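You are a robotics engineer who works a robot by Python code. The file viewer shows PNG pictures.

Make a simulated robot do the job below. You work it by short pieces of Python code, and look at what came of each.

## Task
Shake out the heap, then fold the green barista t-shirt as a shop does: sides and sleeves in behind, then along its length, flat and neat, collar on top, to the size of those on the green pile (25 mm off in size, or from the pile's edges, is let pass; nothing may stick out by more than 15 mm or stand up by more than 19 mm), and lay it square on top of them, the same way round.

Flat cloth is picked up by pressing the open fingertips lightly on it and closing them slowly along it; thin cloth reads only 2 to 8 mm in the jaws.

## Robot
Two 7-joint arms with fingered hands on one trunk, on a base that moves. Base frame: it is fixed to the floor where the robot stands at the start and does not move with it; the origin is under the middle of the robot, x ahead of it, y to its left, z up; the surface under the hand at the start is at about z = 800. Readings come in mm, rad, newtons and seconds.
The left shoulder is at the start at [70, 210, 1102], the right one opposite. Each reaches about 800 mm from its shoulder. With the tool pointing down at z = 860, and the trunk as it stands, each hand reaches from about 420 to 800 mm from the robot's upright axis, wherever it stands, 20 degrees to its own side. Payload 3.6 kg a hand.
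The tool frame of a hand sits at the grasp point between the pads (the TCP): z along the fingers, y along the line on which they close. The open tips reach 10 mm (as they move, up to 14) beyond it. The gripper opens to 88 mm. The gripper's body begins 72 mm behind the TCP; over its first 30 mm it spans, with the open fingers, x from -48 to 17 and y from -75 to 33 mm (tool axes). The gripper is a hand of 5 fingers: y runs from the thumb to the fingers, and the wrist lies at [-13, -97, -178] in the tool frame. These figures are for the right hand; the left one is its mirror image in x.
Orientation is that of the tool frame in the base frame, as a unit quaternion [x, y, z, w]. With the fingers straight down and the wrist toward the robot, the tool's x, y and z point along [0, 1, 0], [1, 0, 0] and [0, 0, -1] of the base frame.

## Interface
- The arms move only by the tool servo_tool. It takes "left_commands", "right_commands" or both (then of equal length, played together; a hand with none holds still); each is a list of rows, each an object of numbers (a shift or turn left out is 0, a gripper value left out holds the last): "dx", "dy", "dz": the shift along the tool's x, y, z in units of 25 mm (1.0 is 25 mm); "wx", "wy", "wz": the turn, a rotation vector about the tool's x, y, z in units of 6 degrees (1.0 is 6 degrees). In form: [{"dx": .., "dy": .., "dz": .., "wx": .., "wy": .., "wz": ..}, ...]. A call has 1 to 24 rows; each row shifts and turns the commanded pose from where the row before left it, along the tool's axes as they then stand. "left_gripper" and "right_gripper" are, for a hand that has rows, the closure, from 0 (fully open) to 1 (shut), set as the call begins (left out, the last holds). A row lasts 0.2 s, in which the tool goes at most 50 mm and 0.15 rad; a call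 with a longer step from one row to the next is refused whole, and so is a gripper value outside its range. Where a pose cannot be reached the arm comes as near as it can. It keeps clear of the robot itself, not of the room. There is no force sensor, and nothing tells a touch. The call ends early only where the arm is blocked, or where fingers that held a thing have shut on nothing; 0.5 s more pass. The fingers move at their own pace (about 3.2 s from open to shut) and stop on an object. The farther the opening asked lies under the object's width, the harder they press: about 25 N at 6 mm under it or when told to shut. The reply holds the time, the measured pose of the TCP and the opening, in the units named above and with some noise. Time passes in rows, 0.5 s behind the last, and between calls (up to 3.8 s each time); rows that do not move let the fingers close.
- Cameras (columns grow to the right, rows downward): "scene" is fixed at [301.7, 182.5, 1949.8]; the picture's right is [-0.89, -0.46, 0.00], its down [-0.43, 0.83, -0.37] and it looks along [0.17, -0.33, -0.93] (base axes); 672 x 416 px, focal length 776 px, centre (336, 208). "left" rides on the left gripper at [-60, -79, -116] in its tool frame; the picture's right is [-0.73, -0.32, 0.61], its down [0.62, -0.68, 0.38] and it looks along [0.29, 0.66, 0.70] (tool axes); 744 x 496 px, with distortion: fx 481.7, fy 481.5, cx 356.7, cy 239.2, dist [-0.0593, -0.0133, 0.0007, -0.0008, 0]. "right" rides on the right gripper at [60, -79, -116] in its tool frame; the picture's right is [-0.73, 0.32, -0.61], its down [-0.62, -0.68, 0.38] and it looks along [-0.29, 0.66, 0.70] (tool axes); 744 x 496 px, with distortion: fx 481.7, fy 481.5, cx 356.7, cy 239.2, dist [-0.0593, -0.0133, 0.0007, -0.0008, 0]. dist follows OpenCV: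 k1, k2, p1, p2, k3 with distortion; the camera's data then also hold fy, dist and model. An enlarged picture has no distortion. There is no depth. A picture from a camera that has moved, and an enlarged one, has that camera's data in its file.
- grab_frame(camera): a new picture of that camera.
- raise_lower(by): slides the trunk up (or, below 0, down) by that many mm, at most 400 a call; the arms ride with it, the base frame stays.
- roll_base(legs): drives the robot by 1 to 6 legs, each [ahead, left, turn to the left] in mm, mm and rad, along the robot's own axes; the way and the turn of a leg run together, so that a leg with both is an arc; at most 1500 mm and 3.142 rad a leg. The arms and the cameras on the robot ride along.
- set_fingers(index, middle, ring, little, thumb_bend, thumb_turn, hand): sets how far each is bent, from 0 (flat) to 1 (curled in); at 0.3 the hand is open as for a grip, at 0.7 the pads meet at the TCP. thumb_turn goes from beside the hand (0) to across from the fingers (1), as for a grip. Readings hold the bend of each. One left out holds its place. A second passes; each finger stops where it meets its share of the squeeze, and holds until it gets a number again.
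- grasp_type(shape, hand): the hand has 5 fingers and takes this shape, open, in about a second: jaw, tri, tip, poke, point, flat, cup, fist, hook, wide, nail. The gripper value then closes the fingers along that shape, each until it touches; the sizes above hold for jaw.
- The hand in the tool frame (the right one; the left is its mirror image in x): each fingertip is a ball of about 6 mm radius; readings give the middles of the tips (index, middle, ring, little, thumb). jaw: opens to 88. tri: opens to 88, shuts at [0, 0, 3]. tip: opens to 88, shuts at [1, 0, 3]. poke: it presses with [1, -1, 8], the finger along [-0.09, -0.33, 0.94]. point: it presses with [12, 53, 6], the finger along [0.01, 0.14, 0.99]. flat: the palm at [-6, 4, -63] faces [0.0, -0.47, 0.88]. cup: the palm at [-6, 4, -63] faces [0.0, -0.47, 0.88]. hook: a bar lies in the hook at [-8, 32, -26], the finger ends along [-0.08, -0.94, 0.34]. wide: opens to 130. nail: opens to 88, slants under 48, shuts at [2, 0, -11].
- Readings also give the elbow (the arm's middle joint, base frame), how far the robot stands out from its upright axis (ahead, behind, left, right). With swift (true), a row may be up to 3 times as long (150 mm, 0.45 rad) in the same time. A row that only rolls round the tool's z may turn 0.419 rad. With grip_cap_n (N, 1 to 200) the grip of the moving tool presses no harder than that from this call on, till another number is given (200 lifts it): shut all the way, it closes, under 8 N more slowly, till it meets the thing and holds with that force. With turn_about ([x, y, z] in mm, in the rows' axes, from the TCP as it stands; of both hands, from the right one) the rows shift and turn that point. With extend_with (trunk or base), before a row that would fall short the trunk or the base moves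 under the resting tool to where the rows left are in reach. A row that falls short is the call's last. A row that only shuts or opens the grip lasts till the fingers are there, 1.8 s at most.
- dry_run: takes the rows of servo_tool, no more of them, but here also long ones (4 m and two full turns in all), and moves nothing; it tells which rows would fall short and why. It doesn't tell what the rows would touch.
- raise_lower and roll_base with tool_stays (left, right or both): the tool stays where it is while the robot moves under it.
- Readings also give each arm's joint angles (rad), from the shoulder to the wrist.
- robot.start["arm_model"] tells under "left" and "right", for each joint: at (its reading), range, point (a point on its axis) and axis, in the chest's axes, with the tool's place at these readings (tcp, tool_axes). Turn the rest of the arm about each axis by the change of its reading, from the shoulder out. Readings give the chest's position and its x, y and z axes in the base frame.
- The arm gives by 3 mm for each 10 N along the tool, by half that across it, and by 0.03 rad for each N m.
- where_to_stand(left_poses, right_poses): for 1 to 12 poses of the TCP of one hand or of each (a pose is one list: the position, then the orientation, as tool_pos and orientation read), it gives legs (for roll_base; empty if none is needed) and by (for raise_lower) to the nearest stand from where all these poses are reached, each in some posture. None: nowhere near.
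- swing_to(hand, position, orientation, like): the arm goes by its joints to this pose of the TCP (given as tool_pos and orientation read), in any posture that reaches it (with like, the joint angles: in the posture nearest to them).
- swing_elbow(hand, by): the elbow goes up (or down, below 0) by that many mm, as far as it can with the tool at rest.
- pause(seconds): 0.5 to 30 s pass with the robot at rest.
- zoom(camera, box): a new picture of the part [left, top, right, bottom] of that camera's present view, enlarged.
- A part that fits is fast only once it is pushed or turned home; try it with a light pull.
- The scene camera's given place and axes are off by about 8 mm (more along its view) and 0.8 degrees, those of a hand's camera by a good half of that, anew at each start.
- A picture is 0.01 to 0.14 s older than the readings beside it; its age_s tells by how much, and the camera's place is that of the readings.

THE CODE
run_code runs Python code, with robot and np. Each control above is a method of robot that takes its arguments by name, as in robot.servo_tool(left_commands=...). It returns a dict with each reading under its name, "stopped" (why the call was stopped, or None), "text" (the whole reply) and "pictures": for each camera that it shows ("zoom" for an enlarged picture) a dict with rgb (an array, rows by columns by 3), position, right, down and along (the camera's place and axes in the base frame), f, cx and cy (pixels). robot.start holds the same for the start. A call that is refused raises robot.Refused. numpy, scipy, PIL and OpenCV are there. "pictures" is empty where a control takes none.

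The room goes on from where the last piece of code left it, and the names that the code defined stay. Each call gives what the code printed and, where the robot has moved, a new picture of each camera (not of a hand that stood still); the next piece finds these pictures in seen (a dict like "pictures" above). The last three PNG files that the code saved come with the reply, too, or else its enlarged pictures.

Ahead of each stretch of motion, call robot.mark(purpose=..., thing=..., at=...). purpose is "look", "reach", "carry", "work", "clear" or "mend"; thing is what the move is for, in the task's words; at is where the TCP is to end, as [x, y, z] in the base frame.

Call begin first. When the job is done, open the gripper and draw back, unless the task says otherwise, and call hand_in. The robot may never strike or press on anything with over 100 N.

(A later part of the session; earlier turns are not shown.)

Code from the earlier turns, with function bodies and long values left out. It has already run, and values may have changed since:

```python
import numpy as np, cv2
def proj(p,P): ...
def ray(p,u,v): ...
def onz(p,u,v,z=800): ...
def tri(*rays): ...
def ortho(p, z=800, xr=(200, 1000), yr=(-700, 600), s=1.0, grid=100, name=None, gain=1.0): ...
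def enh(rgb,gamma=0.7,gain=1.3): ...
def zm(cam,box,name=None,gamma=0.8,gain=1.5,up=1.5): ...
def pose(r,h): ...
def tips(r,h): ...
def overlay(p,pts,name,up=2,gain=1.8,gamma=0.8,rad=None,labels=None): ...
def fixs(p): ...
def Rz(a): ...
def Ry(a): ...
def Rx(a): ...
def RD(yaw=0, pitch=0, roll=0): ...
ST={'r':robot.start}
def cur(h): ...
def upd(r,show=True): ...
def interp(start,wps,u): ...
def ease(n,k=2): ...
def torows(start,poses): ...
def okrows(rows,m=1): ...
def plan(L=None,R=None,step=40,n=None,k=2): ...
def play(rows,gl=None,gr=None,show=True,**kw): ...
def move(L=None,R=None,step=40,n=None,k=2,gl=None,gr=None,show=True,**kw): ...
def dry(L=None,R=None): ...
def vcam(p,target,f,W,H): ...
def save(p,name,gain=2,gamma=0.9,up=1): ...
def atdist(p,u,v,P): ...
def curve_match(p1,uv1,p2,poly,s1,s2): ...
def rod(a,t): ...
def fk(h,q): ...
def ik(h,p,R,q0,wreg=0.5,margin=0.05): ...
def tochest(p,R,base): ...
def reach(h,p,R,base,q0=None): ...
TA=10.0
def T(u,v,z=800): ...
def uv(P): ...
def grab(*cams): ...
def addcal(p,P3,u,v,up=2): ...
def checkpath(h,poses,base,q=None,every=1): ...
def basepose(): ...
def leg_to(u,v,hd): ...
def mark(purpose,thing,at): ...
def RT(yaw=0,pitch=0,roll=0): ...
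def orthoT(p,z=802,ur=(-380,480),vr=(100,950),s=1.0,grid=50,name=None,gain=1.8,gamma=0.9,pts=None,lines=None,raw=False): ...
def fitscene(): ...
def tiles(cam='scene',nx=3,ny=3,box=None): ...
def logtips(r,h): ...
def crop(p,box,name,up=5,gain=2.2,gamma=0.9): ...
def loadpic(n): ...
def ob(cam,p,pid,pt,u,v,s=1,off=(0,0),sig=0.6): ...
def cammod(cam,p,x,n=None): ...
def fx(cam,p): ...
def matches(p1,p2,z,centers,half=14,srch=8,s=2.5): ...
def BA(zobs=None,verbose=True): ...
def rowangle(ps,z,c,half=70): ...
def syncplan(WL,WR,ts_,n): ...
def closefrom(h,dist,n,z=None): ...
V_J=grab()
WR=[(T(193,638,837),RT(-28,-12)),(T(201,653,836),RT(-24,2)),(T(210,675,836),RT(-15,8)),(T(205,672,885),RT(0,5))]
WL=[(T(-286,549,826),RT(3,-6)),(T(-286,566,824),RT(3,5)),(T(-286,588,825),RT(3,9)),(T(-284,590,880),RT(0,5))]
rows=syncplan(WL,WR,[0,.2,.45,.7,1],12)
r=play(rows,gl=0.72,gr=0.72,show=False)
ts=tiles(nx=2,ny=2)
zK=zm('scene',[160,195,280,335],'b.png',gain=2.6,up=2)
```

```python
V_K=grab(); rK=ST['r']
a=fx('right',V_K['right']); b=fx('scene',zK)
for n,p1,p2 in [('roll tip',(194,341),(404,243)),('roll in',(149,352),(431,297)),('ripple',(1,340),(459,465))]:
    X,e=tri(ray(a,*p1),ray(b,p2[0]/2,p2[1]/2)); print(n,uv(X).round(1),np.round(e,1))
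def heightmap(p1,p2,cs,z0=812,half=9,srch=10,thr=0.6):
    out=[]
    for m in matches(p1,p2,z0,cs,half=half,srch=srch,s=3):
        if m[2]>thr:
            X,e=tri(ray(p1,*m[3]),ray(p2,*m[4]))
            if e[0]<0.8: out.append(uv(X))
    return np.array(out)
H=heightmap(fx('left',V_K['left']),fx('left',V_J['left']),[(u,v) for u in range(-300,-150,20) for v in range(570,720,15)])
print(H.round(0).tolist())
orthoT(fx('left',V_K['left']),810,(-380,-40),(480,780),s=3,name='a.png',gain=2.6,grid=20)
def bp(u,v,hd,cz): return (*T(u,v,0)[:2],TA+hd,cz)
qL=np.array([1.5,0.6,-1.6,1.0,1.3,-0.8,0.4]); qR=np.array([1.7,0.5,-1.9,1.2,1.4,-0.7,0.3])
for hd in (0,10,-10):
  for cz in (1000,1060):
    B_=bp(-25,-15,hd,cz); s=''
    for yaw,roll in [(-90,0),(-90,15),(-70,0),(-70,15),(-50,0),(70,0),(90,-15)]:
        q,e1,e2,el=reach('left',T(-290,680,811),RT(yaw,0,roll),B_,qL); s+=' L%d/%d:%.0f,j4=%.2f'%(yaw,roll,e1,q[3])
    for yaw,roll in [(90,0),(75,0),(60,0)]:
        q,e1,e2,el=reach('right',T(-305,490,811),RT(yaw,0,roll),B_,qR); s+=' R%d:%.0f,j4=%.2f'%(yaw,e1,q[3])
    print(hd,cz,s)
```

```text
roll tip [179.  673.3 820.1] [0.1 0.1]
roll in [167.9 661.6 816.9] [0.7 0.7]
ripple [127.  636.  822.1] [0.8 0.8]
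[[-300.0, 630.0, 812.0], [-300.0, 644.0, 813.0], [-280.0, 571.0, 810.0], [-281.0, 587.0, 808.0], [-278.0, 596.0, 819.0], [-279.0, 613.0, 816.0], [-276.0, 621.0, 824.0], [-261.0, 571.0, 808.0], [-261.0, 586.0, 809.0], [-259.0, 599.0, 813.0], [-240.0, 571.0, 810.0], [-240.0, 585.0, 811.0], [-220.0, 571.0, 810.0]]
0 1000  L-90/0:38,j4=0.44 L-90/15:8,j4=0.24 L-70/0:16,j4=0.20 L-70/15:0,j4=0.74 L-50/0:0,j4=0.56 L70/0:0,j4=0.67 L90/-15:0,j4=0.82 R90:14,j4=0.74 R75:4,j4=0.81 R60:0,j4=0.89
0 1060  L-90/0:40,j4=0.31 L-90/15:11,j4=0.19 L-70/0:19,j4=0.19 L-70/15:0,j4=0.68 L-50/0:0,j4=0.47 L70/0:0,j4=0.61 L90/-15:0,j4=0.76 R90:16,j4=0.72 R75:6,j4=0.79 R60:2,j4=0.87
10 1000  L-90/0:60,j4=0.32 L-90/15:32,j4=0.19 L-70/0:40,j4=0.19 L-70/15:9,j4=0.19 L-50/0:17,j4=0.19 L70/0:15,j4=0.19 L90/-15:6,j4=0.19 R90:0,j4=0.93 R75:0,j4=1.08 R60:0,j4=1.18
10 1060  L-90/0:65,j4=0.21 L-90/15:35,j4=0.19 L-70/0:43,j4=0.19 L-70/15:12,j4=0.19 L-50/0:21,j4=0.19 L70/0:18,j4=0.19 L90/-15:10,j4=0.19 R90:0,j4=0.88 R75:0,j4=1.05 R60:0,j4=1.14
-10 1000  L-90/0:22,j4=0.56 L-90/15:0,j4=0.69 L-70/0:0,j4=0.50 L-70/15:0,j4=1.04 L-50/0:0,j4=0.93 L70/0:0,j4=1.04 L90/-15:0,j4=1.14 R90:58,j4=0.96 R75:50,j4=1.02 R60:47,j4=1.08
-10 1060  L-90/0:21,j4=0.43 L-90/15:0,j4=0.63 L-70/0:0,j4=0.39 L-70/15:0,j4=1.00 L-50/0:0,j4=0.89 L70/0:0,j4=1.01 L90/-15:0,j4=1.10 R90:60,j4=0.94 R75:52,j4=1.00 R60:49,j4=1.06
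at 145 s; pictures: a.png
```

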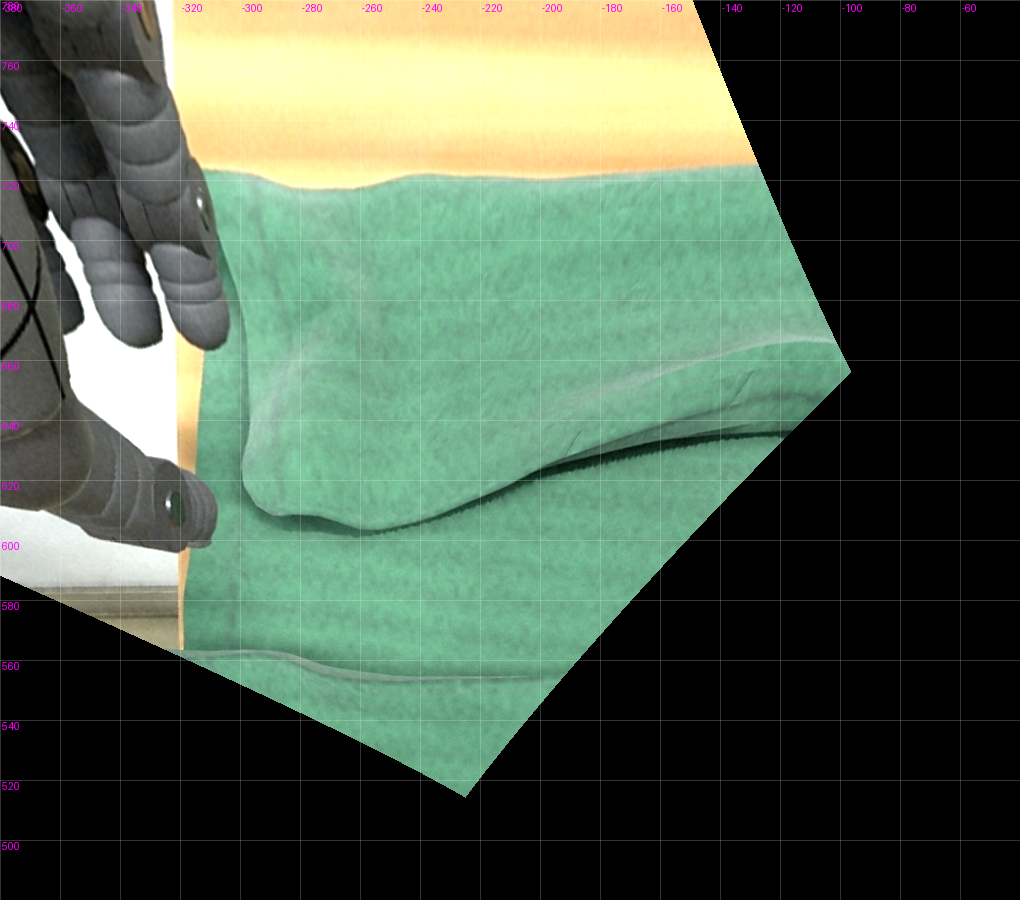

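```python
def equiv(p,R,B_):
    a,Q=tochest(p,R,B_); x,y,hd,cz=basepose(); M=Rz(hd); return (M@a+[x,y,cz],M@Q)
def dry_at(B_,L=None,R=None):
    f=lambda W: None if W is None else [equiv(p,Q,B_) for p,Q in W]
    return dry(L=f(L),R=f(R))
for hd in (3,6):
    B_=bp(-15,-12,hd,1040)
    for yaw,roll in [(-80,20),(-70,15),(-65,12)]:
        q,e1,e2,el=reach('left',T(-288,676,812),RT(yaw,0,roll),B_,qL); print(hd,'L',yaw,roll,q.round(2),round(e1,1),uv(el).round())
    for yaw,roll in [(90,0),(80,0),(70,0),(90,-10)]:
        q,e1,e2,el=reach('right',T(-306,495,811),RT(yaw,0,roll),B_,qR); print(hd,'R',yaw,roll,q.round(2),round(e1,1),uv(el).round())
B_=bp(-15,-12,5,1072)
_=dry_at(B_,L=[(T(-288,676,860),RT(-70,0,18)),(T(-288,676,812),RT(-70,0,18))],R=[(T(-50,560,900),RT(45)),(T(-300,495,860),RT(85)),(T(-306,495,811),RT(85))])
```

```text
3 L -80 20 [ 1.35  0.47 -1.17  0.61  1.83 -1.17 -1.59] 0.0 [-360.  319.  990.]
3 L -70 15 [ 1.36  0.48 -1.2   0.64  1.78 -1.13 -1.35] 0.0 [-362.  318.  992.]
3 L -65 12 [ 1.37  0.47 -1.22  0.63  1.77 -1.13 -1.25] 0.0 [-359.  320.  994.]
3 R 90 0 [ 1.45 -0.35 -1.57  0.67  1.83 -0.94 -0.62] 10.0 [  43.  335. 1009.]
3 R 80 0 [ 1.45 -0.35 -1.57  0.71  1.68 -0.89 -0.36] 2.8 [  43.  335. 1008.]
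3 R 70 0 [ 1.51 -0.34 -1.7   0.79  1.64 -0.81 -0.05] 0.0 [  47.  338. 1021.]
3 R 90 -10 [ 1.48 -0.34 -1.64  0.78  1.68 -0.83 -0.51] 0.0 [  47.  338. 1014.]
6 L -80 20 [ 1.39  0.31 -1.14  0.39  1.81 -1.21 -1.7 ] 0.0 [-331.  322. 1000.]
6 L -70 15 [ 1.4   0.33 -1.18  0.45  1.78 -1.16 -1.45] 0.0 [-336.  320. 1000.]
6 L -65 12 [ 1.41  0.31 -1.19  0.42  1.76 -1.16 -1.35] 0.0 [-331.  322. 1002.]
6 R 90 0 [ 1.45 -0.33 -1.53  0.63  1.8  -0.97 -0.63] 0.0 [  31.  341. 1007.]
6 R 80 0 [ 1.48 -0.27 -1.63  0.8   1.72 -0.86 -0.3 ] 0.0 [  48.  351. 1014.]
6 R 70 0 [ 1.54 -0.24 -1.73  0.9   1.61 -0.79  0.04] 0.0 [  54.  355. 1026.]
6 R 90 -10 [ 1.5  -0.24 -1.67  0.89  1.66 -0.8  -0.43] 0.0 [  56.  355. 1019.]
every row is in reach
left fingertips at the last pose, as now bent (base frame): [[647.0, 291.0, 807.0], [660.0, 296.0, 811.0], [671.0, 301.0, 818.0], [680.0, 303.0, 832.0], [635.0, 326.0, 809.0]]
right fingertips at the last pose, as now bent (base frame): [[456.0, 327.0, 808.0], [470.0, 327.0, 808.0], [484.0, 327.0, 811.0], [496.0, 330.0, 821.0], [461.0, 290.0, 808.0]]
at 145 s; pictures: scene
```

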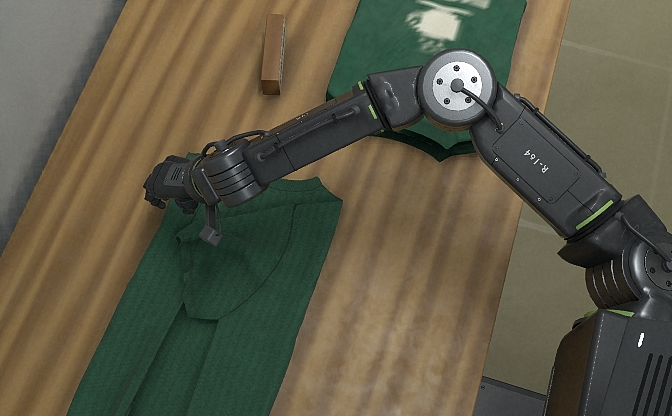

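```python
mark('reach','green t-shirt (hem corners)',T(-305,482,855))
r=upd(robot.roll_base(legs=[leg_to(-14,-12,TA+4)]),show=False); print(r['stopped'],uv(np.array([*basepose()[:2],0])),basepose())
RLh=RT(-70,0,18); RRh=RT(86,0,-8)
WL=[(T(-300,682,858),RLh)]
WR=[(T(-40,560,900),RT(45,0,-3)),(T(-240,490,885),RT(78,0,-7)),(T(-308,482,855),RRh)]
checkpath('left',[(T(-290,688,812),RLh)],basepose()); checkpath('right',WR+[(T(-313,482,811),RRh)],basepose())
r=move(L=WL,R=WR,step=38,gl=0.48,gr=0.48); logtips(r,'right'); logtips(r,'left')
```

```text
None [-17.54477901 -12.54395191   0.        ] (-15.4, 15.1, np.float64(13.865578642165922), 1072.0)
left [627. 405. 812.] [ 1.31  0.35 -1.06  0.46  1.67 -1.09 -1.5 ] 0.0 0.0 [ 262.  386. 1010.]
right [545. 137. 900.] [ 1.86  0.46 -1.95  1.63  1.44 -0.75  0.56] 0.0 0.0 [ 397. -214. 1144.]
right [441. 321. 885.] [ 1.69 -0.03 -1.78  1.28  1.62 -0.76  0.01] 0.0 0.0 [ 386.  -62. 1105.]
right [421. 387. 855.] [ 1.56 -0.28 -1.72  0.92  1.7  -0.79 -0.31] 0.0 0.0 [ 351.    7. 1066.]
right [420. 392. 811.] [ 1.47 -0.32 -1.75  0.83  1.68 -0.74 -0.36] 0.0 0.0 [ 342.   16. 1039.]
t 150.4 stopped None
  left [620.0, 412.8, 858.5] [0.954, 0.256, 0.151, -0.041] open 44.8 elbow [242.0, 427.0, 1039.0] q [1.426, 0.52, -1.344, 0.717, 1.88, -1.063, -1.347]
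  right [421.9, 385.6, 856.8] [-0.051, 0.996, 0.003, 0.07] open 45.5 elbow [358.0, -1.0, 1054.0] q [1.508, -0.255, -1.609, 0.972, 1.546, -0.857, -0.255]
  base [-15.4, 15.1, 0.242] chest [-11.5, 17.4, 1072.6]
right open 45.5 tips [[4.5, 28.1, 2.8], [-9.0, 28.6, 3.4], [-22.4, 29.0, -0.1], [-36.6, 30.7, -9.8], [-0.1, -30.5, 2.3]] uvz [-306.5  482.4  856.8]
left open 44.8 tips [[-5.2, 29.4, 2.6], [8.8, 29.2, 3.7], [22.6, 28.4, -0.1], [35.3, 30.0, -10.2], [0.7, -29.6, 2.6]] uvz [-298.9  682.3  858.5]
at 150 s; pictures: scene, right, left
```

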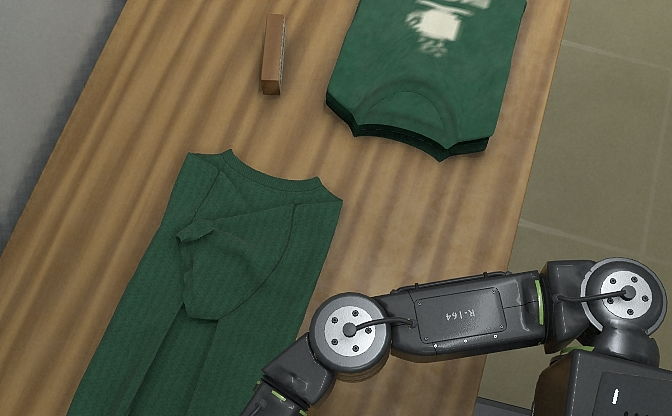

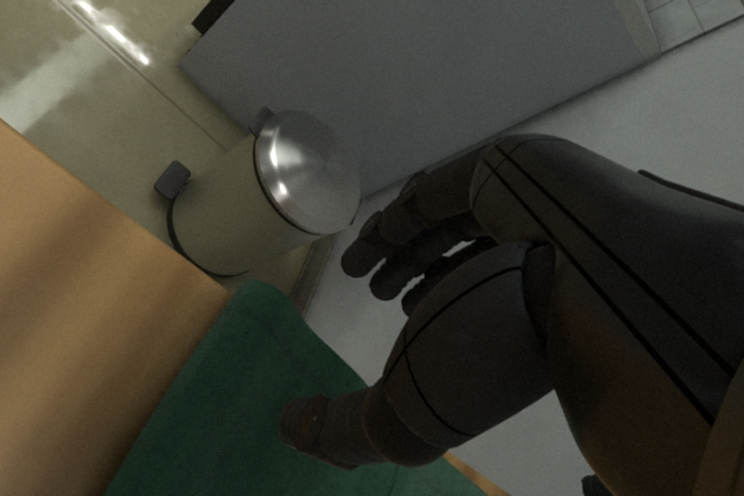

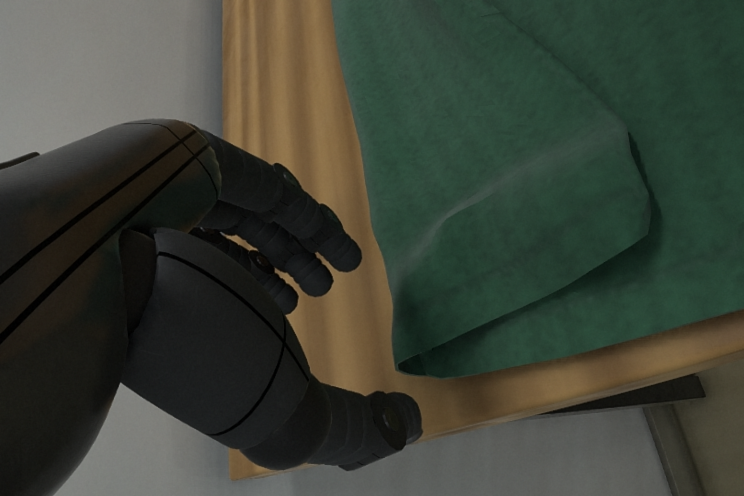

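```python
V_L=grab(); rL=ST['r']
tsL=tiles(nx=2,ny=2)
orthoT(tsL,ur=(-200,500),vr=(380,800),s=1.8,name='a.png',z=808)
orthoT(fx('right',V_L['right']),808,(-400,-160),(380,620),s=3.5,name='b.png',gain=2.6,grid=20)
orthoT(fx('left',V_L['left']),808,(-380,-140),(560,800),s=3.5,name='c.png',gain=2.6,grid=20)
```

```text
at 150 s; pictures: a.png, b.png, c.png
```

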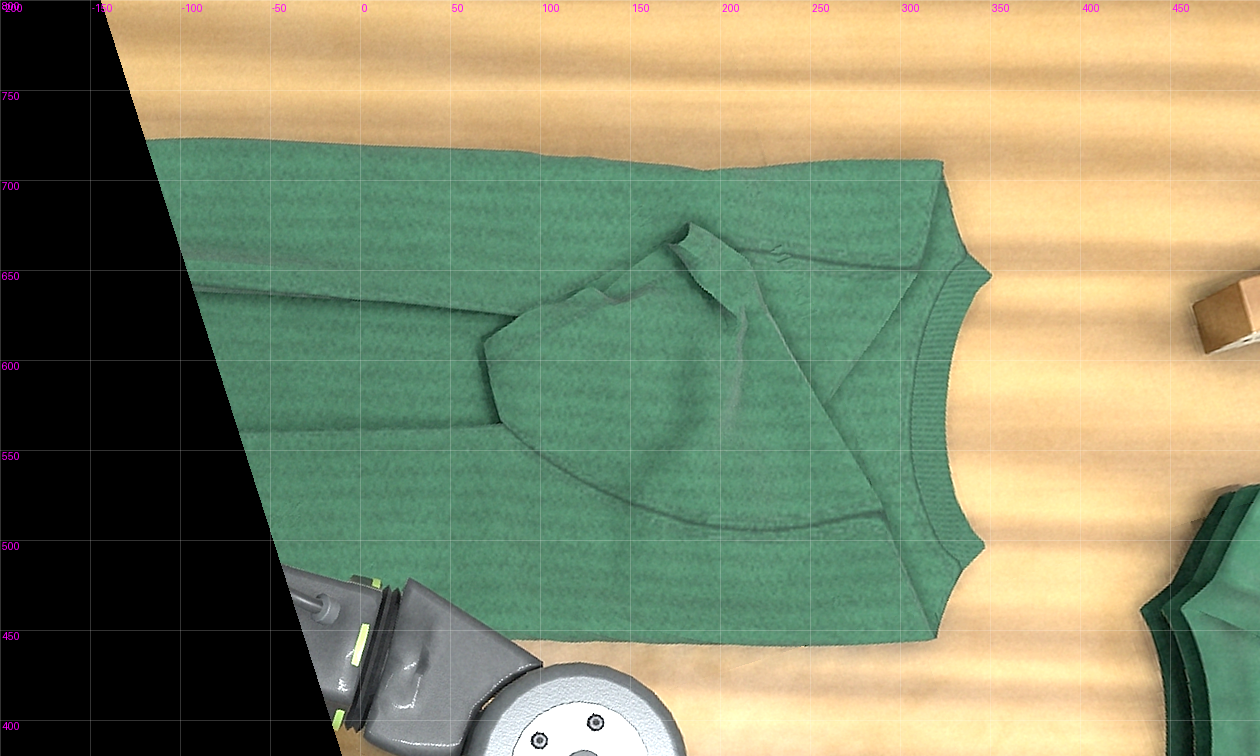

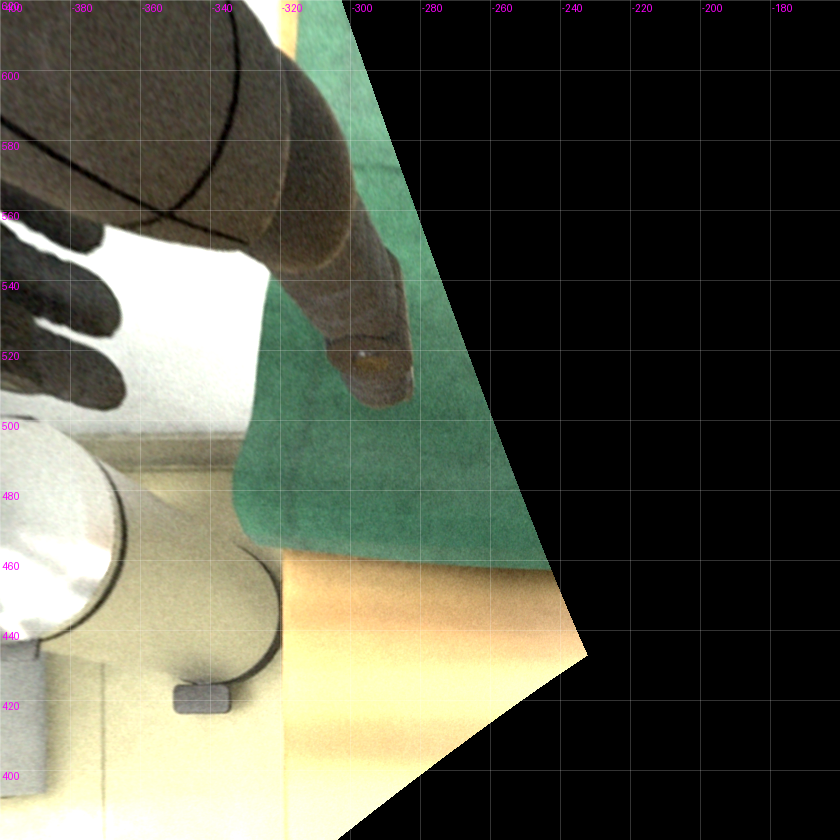

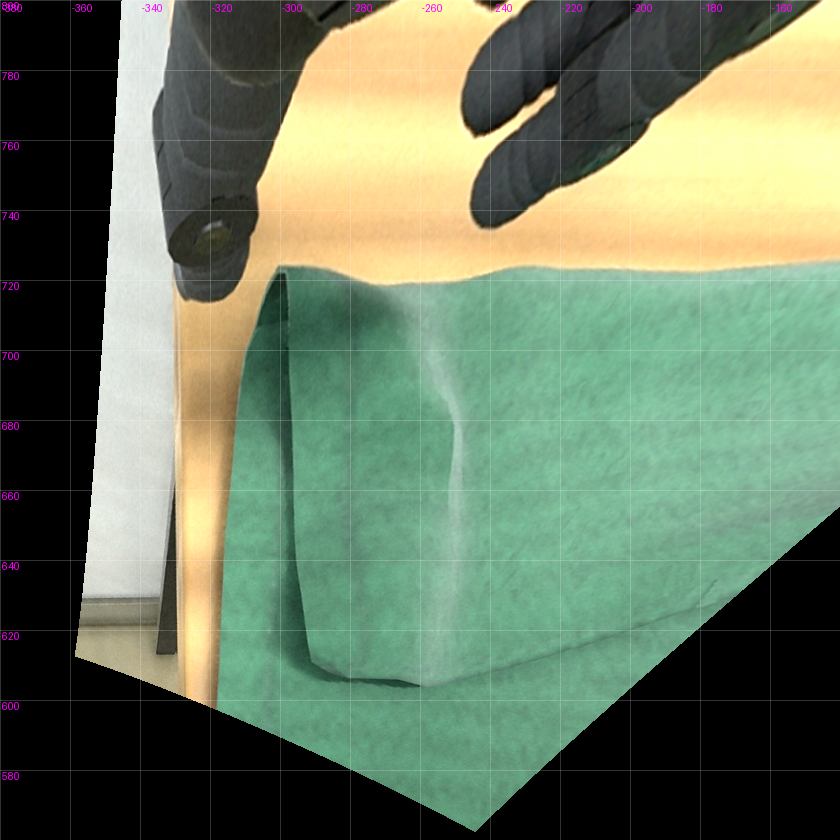

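```python
RLh=RT(-70,3,18); RRh=RT(86,-2,-8)
gL=T(-292,684,811.2); gR=T(-312.5,488,811.3)
mark('reach','green t-shirt (hem corners)',gR)
r=move(L=[(T(-292,684,830),RLh),(gL,RLh)],R=[(T(-312,488,830),RRh),(gR,RRh)],n=6,show=False); print(r['stopped'])
for h in ('left','right'): logtips(r,h); print(uv(tips(r,h)).round(1))
```

```text
None
left open 45.0 tips [[-5.2, 29.4, 2.6], [8.8, 29.2, 3.7], [22.6, 28.4, -0.1], [35.3, 30.0, -10.2], [0.7, -29.6, 2.6]] uvz [-292.1  683.2  813. ]
[[-262.9  689.4  810.5]
 [-267.9  702.1  813.8]
 [-273.2  713.   821.6]
 [-275.4  721.7  835.2]
 [-320.3  674.5  809.2]]
right open 45.8 tips [[4.5, 28.1, 2.8], [-9.0, 28.6, 3.4], [-22.4, 29.0, -0.1], [-36.6, 30.7, -9.8], [-1.3, -29.7, 3.3]] uvz [-313.   487.4  812.2]
[[-341.2  485.3  807.9]
 [-340.8  498.7  809.2]
 [-340.5  511.5  814.5]
 [-341.6  524.3  826.1]
 [-283.2  487.   810. ]]
at 152 s; pictures: scene, right, left
```

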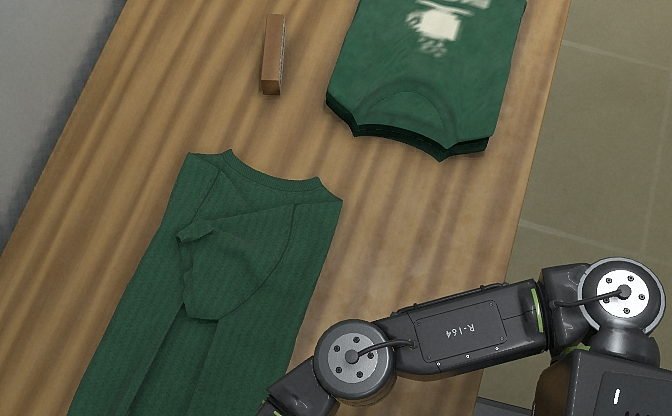

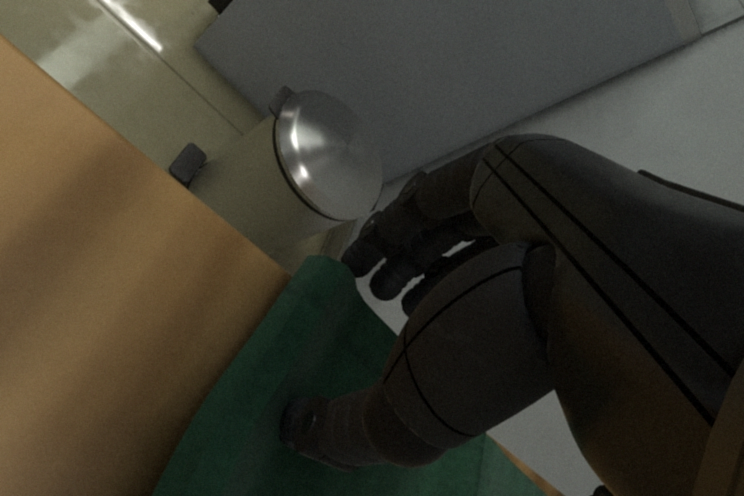

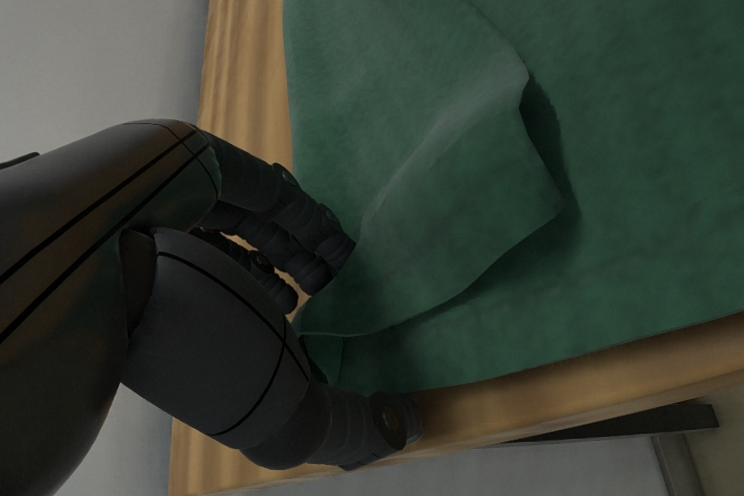

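```python
def closefrom2(h,dist,n,dz):
    p,R=cur(h); d=R[:,1].copy(); d[2]=0; d/=np.linalg.norm(d)
    return torows((p,R),[(p+d*dist*(i+1)/n+[0,0,dz],R) for i in range(n)])
rows={'left':closefrom2('left',21,7,-1.6)+[{}]*2,'right':closefrom2('right',-21,7,-0.4)+[{}]*2}
r=play(rows,gl=1.0,gr=1.0,show=False); print(r['stopped'])
for h in ('left','right'): logtips(r,h); print(uv(tips(r,h)).round(1))
zm('left',[240,180,560,440],'a.png',gain=3); _=zm('right',[160,200,480,460],'b.png',gain=3.2)
```

```text
None
left open 0.0 tips [[-4.9, 7.1, 3.9], [8.7, 3.6, 5.1], [22.6, -0.8, 1.8], [36.4, 0.3, -9.7], [-0.3, -9.3, 3.2]] uvz [-270.9  690.5  813.8]
[[-262.8  689.8  809. ]
 [-270.8  701.1  811.9]
 [-279.5  710.9  819.1]
 [-282.5  719.9  834.3]
 [-279.7  688.1  810.1]]
right open 0.0 tips [[5.9, 5.0, 4.3], [-9.7, 3.0, 6.3], [-23.1, -1.8, 0.5], [-35.2, 0.0, -10.1], [-1.3, -10.8, 2.7]] uvz [-292.5  485.9  813.2]
[[-297.7  481.   808. ]
 [-294.6  496.5  808.2]
 [-289.1  508.6  816. ]
 [-290.5  519.2  828.1]
 [-281.5  486.7  811. ]]
at 155 s; pictures: scene, right, left, a.png, b.png
```

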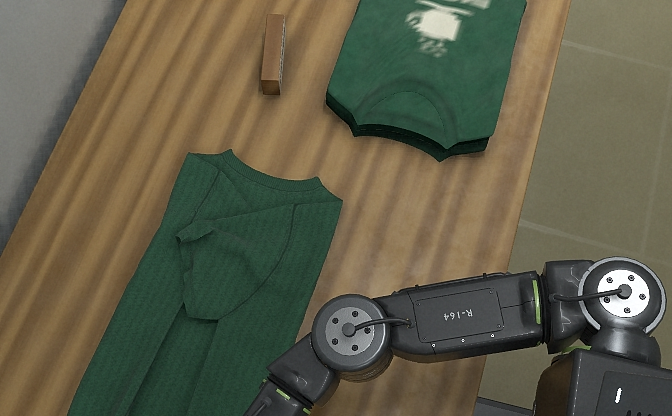

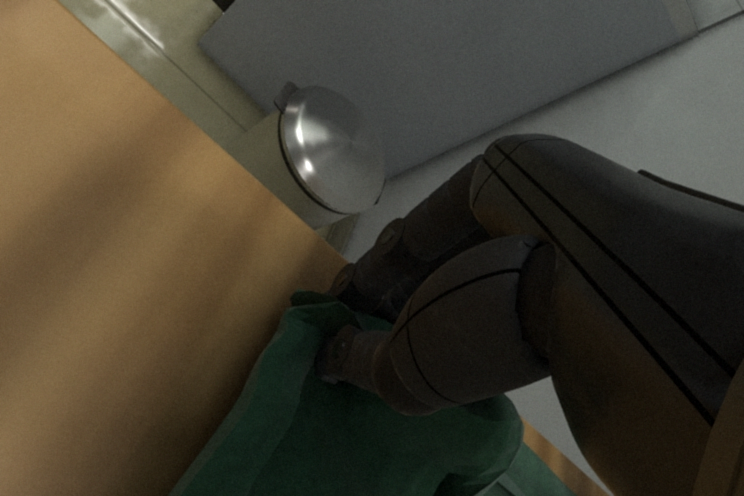

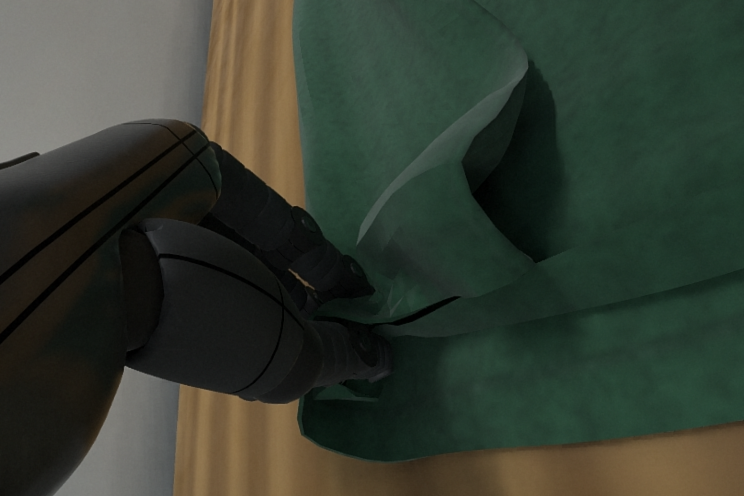

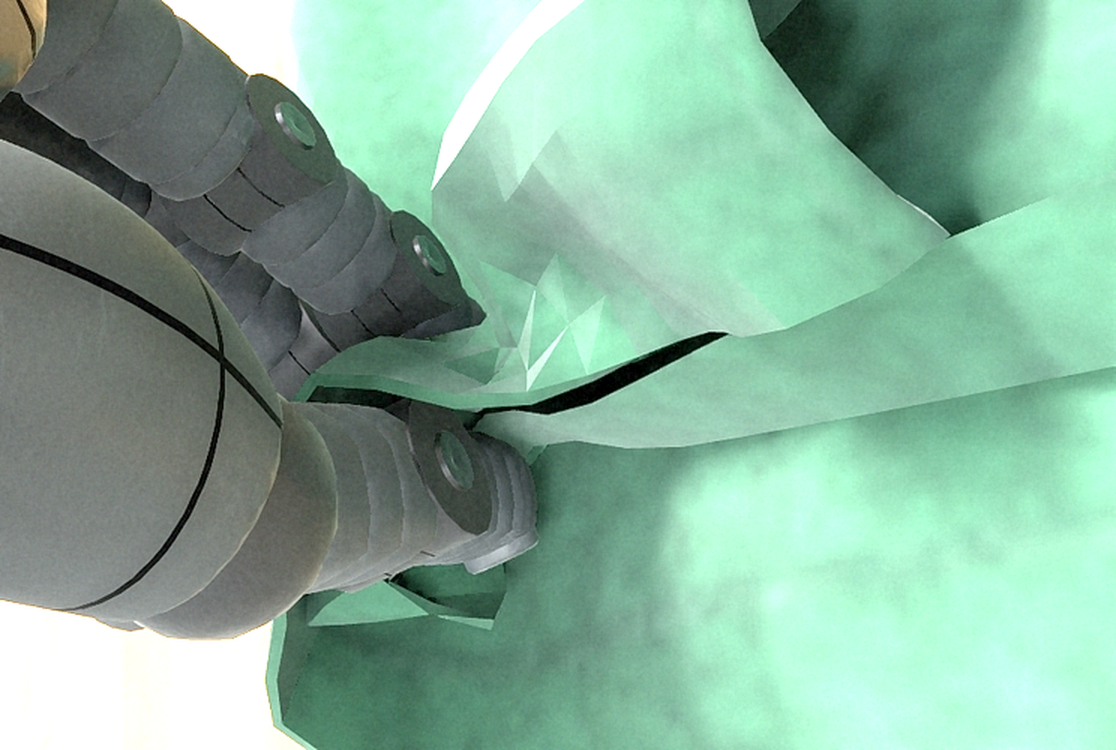

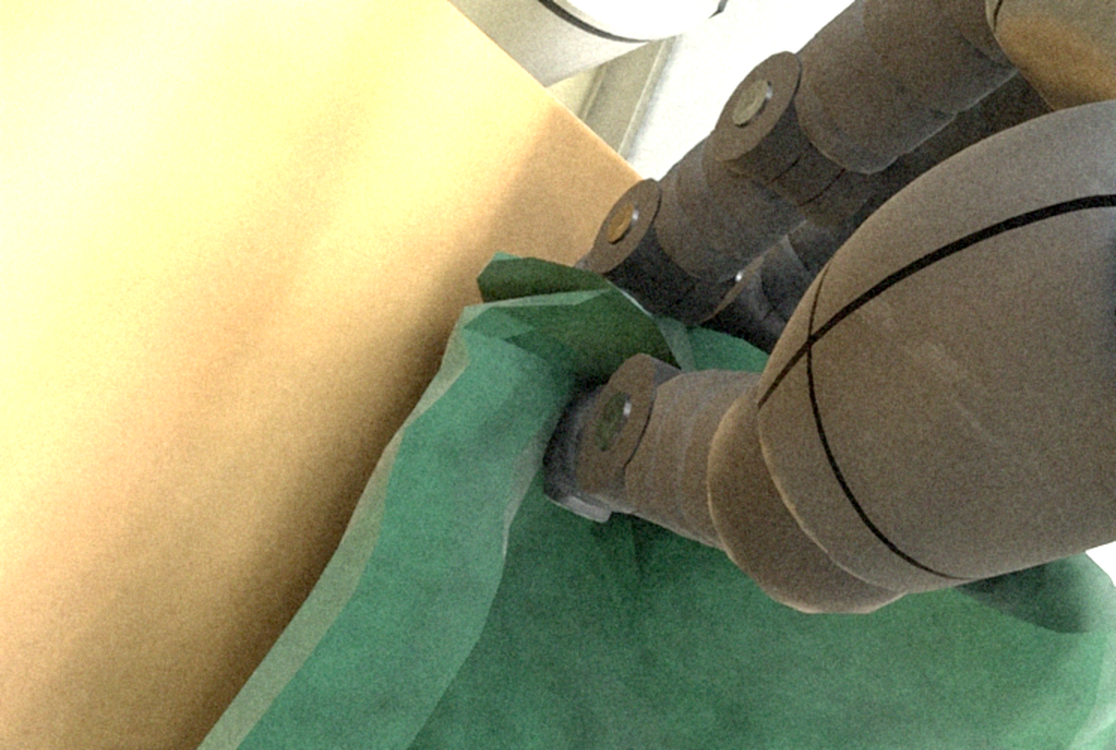

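```python
WL=[(T(-238,689,875),RT(-70,5,20)),(T(-163,686,968),RT(-72,3,25)),(T(-76,684,1038),RT(-74,0,31)),(T(0,682,1062),RT(-76,-3,34))]
WR=[(T(-256,485,877),RT(86,-3,-9)),(T(-178,483,972),RT(86,0,-14)),(T(-88,481,1042),RT(86,3,-20)),(T(-6,479,1066),RT(86,6,-24))]
ql=checkpath('left',WL,basepose()); qr=checkpath('right',WR,basepose())
WL2=[(T(88,680,1036),RT(-78,-8,30)),(T(168,678,967),RT(-80,-12,22)),(T(232,677,888),RT(-82,-16,15)),(T(262,677,838),RT(-84,-20,10))]
WR2=[(T(88,477,1040),RT(87,10,-20)),(T(170,475,970),RT(88,15,-13)),(T(236,474,890),RT(89,20,-6)),(T(266,473,838),RT(90,24,-2))]
for B_ in [bp(150,-20,-4,1072),bp(320,-25,-12,1072)]:
    print(np.round(B_)); a=checkpath('left',WL[-1:]+(WL2 if B_[1]<-200 else []),B_,ql); b=checkpath('right',WR[-1:]+(WR2 if B_[1]<-200 else []),B_,qr)
```

```text
left [637. 354. 875.] [ 1.41  0.48 -1.3   0.8   1.85 -0.96 -1.24] 0.0 0.0 [ 247.  416. 1033.]
left [647. 280. 968.] [ 1.58  0.42 -1.37  0.98  1.71 -0.98 -0.97] 0.0 0.0 [ 259.  402. 1081.]
left [ 660.  194. 1038.] [ 1.73  0.23 -1.42  0.94  1.62 -1.   -0.83] 0.0 0.0 [ 281.  349. 1125.]
left [ 672.  118. 1062.] [ 1.8  -0.01 -1.43  0.73  1.6  -1.02 -0.84] 0.0 0.0 [ 296.  278. 1145.]
right [433. 336. 877.] [ 1.53 -0.1  -1.56  1.16  1.5  -0.96 -0.22] 0.0 0.0 [ 379.  -41. 1061.]
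right [445. 259. 972.] [ 1.68  0.2  -1.47  1.54  1.5  -1.03 -0.12] 0.0 0.0 [ 403. -130. 1109.]
right [ 458.  170. 1042.] [ 1.76  0.49 -1.37  1.8   1.56 -1.08 -0.16] 0.0 0.0 [ 398. -222. 1132.]
right [ 471.   89. 1066.] [ 1.75  0.76 -1.29  1.96  1.62 -1.07 -0.27] 0.0 0.0 [ 375. -302. 1124.]
[   6. -151.    6. 1072.]
left [ 672.  118. 1062.] [ 1.76  0.64 -1.4   1.15  1.64 -1.09 -0.95] 0.0 0.0 [ 291.  251. 1128.]
right [ 471.   89. 1066.] [ 1.81  0.07 -1.38  1.47  1.5  -0.99 -0.18] 0.0 0.0 [ 390. -313. 1152.]
[  31. -319.   -2. 1072.]
left [ 672.  118. 1062.] [ 1.75  1.06 -1.31  1.05  1.79 -1.25 -1.34] 0.0 0.0 [ 285.  137. 1111.]
left [ 685.   31. 1036.] [ 1.74  0.95 -1.38  1.17  1.7  -1.24 -1.13] 0.0 0.0 [ 312.  114. 1112.]
left [697. -48. 967.] [ 1.66  0.77 -1.45  1.14  1.67 -1.22 -0.99] 0.0 0.0 [ 351.   75. 1097.]
left [ 707. -111.  888.] [ 1.56  0.56 -1.5   0.97  1.66 -1.2  -0.96] 0.0 0.0 [ 385.   19. 1071.]
left [ 712. -140.  838.] [ 1.49  0.37 -1.53  0.7   1.67 -1.24 -1.04] 0.0 0.0 [ 404.  -38. 1051.]
right [ 471.   89. 1066.] [ 1.97 -0.35 -1.57  1.15  1.69 -0.66 -0.2 ] 72.9 7.0 [ 351. -407. 1182.]
right [ 485.   -4. 1040.] [ 1.86 -0.34 -1.52  1.03  1.81 -0.79 -0.42] 0.0 0.0 [ 362. -410. 1155.]
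right [497. -85. 970.] [ 1.66 -0.03 -1.55  1.35  1.83 -0.69 -0.49] 0.0 0.0 [ 397. -504. 1101.]
right [ 508. -150.  890.] [ 1.39  0.16 -1.48  1.41  1.95 -0.72 -0.8 ] 0.0 0.0 [ 393. -562. 1021.]
right [ 512. -180.  838.] [ 1.22  0.21 -1.41  1.33  2.05 -0.81 -1.05] 0.0 0.0 [ 379. -577.  972.]
at 155 s; pictures: none, as the robot has not moved
```

```python
for u0,hd in [(200,-8),(230,-8),(230,-12),(200,-14),(260,-6),(260,-10),(180,-18)]:
    B_=bp(u0,-20,hd,1072); out=[]
    for h,q,W in (('left',ql,WL[-1:]+WL2+[(T(285,688,812),RT(-80,0,14))]),('right',qr,WR[-1:]+WR2)):
        es=[];
        for p_,R_ in W:
            q,e1,e2,el=reach(h,p_,R_,B_,q); es.append('%.0f(%.2f,%.2f)'%(e1,q[1],q[3]))
        out.append(' '.join(es))
    print(u0,hd,' | '.join(out))
```

```text
200 -8 0(0.84,1.22) 0(0.64,1.17) 0(0.39,0.97) 0(0.06,0.51) 17(-0.15,0.19) 2(-0.10,0.19) | 0(-0.19,1.22) 0(0.15,1.55) 0(0.41,1.69) 0(0.56,1.64) 0(0.58,1.51)
230 -8 0(0.88,1.19) 0(0.70,1.18) 0(0.47,1.02) 0(0.18,0.67) 10(-0.10,0.19) 4(-0.10,0.08) | 0(-0.30,1.08) 0(0.05,1.47) 0(0.33,1.65) 0(0.49,1.62) 0(0.52,1.51)
230 -12 0(1.01,1.26) 0(0.82,1.27) 0(0.60,1.13) 0(0.35,0.85) 0(0.03,0.32) 0(0.28,0.73) | 6(-0.35,1.04) 0(-0.03,1.39) 0(0.25,1.57) 0(0.41,1.54) 0(0.44,1.43)
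200 -14 0(1.02,1.33) 0(0.82,1.30) 0(0.59,1.14) 0(0.33,0.83) 1(-0.04,0.20) 14(-0.04,0.08) | 0(-0.34,1.08) 0(-0.00,1.43) 0(0.25,1.58) 0(0.39,1.52) 0(0.41,1.39)
260 -6 0(0.85,1.10) 0(0.69,1.12) 0(0.47,0.99) 0(0.20,0.67) 9(-0.09,0.19) 4(-0.09,0.08) | 1(-0.35,0.98) 0(0.02,1.42) 0(0.31,1.64) 0(0.49,1.64) 0(0.53,1.54)
260 -10 0(0.98,1.18) 0(0.81,1.22) 0(0.61,1.11) 0(0.36,0.85) 0(0.07,0.39) 0(0.29,0.73) | 18(-0.35,1.05) 0(-0.07,1.34) 0(0.21,1.56) 0(0.39,1.56) 0(0.42,1.46)
180 -18 0(1.11,1.42) 0(0.90,1.38) 0(0.67,1.22) 0(0.41,0.92) 0(0.14,0.47) 0(0.35,0.81) | 0(-0.35,1.07) 0(-0.02,1.40) 0(0.22,1.52) 0(0.35,1.44) 0(0.35,1.29)
at 155 s; pictures: none, as the robot has not moved
```

```python
WL[-1]=(T(22,682,1060),RT(-76,-4,34)); WR[-1]=(T(20,479,1064),RT(86,7,-24))
checkpath('left',WL[-1:],basepose(),ql)
mark('work','green t-shirt: fold it along its length',WR[-1][0])
r=play(syncplan(WL,WR,[0,.2,.5,.77,1],16),show=False); print(r['stopped'])
for h in ('left','right'): logtips(r,h)
```

```text
left [ 675.   97. 1060.] [ 1.8  -0.1  -1.44  0.62  1.6  -1.03 -0.87] 0.0 0.0 [ 298.  248. 1146.]
None
left open 0.0 tips [[-4.9, 5.4, 3.5], [11.5, 2.1, 4.7], [22.6, -0.8, 1.8], [36.4, 0.3, -9.7], [-0.3, -8.6, 4.4]] uvz [  22.6  682.8 1054.4]
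right open 0.0 tips [[6.4, 4.1, 3.5], [-10.8, 3.6, 5.3], [-23.1, -1.8, 0.5], [-35.2, 0.0, -10.1], [-2.5, -6.6, 2.7]] uvz [  20.3  480.8 1061.4]
at 160 s; pictures: scene, right, left
```

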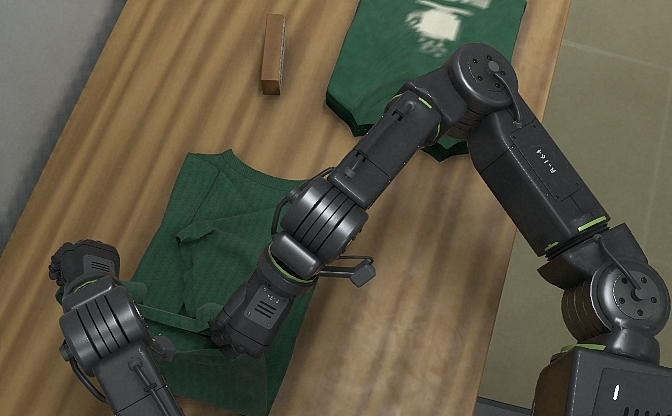

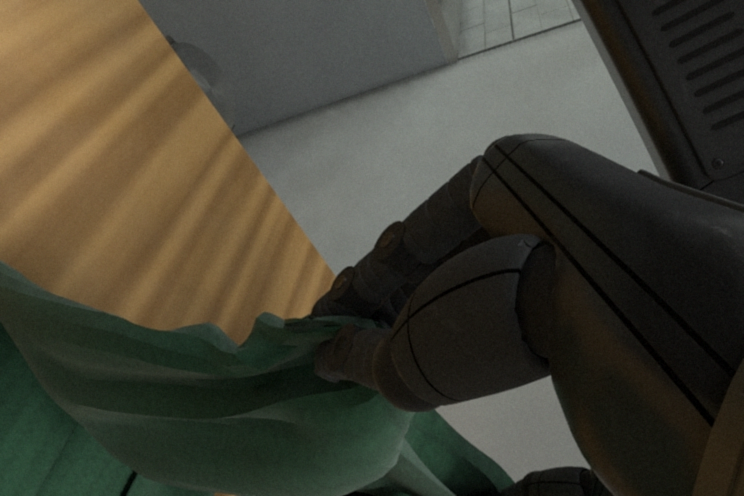

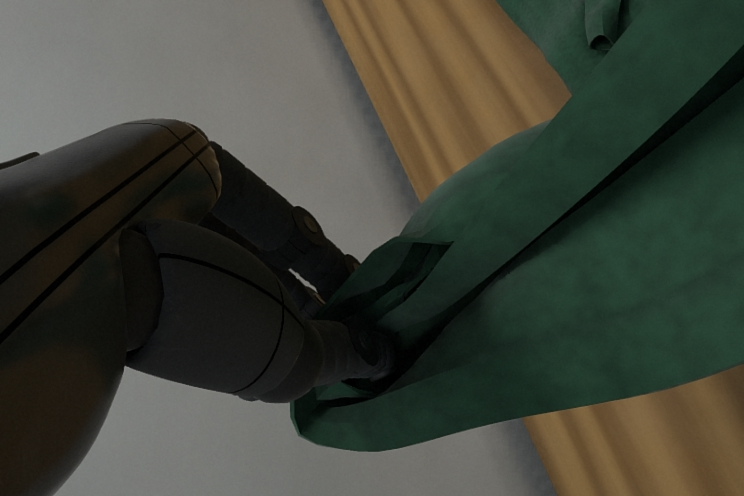

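```python
zM=zm('scene',[40,230,320,416],'a.png',gain=2.8,up=2)
P=grab('left','right'); save(P['left'],'b.png',3.2,0.8,1.5); save(P['right'],'c.png',3.2,0.8,1.5)
```

```text
at 161 s; pictures: a.png, b.png, c.png
```

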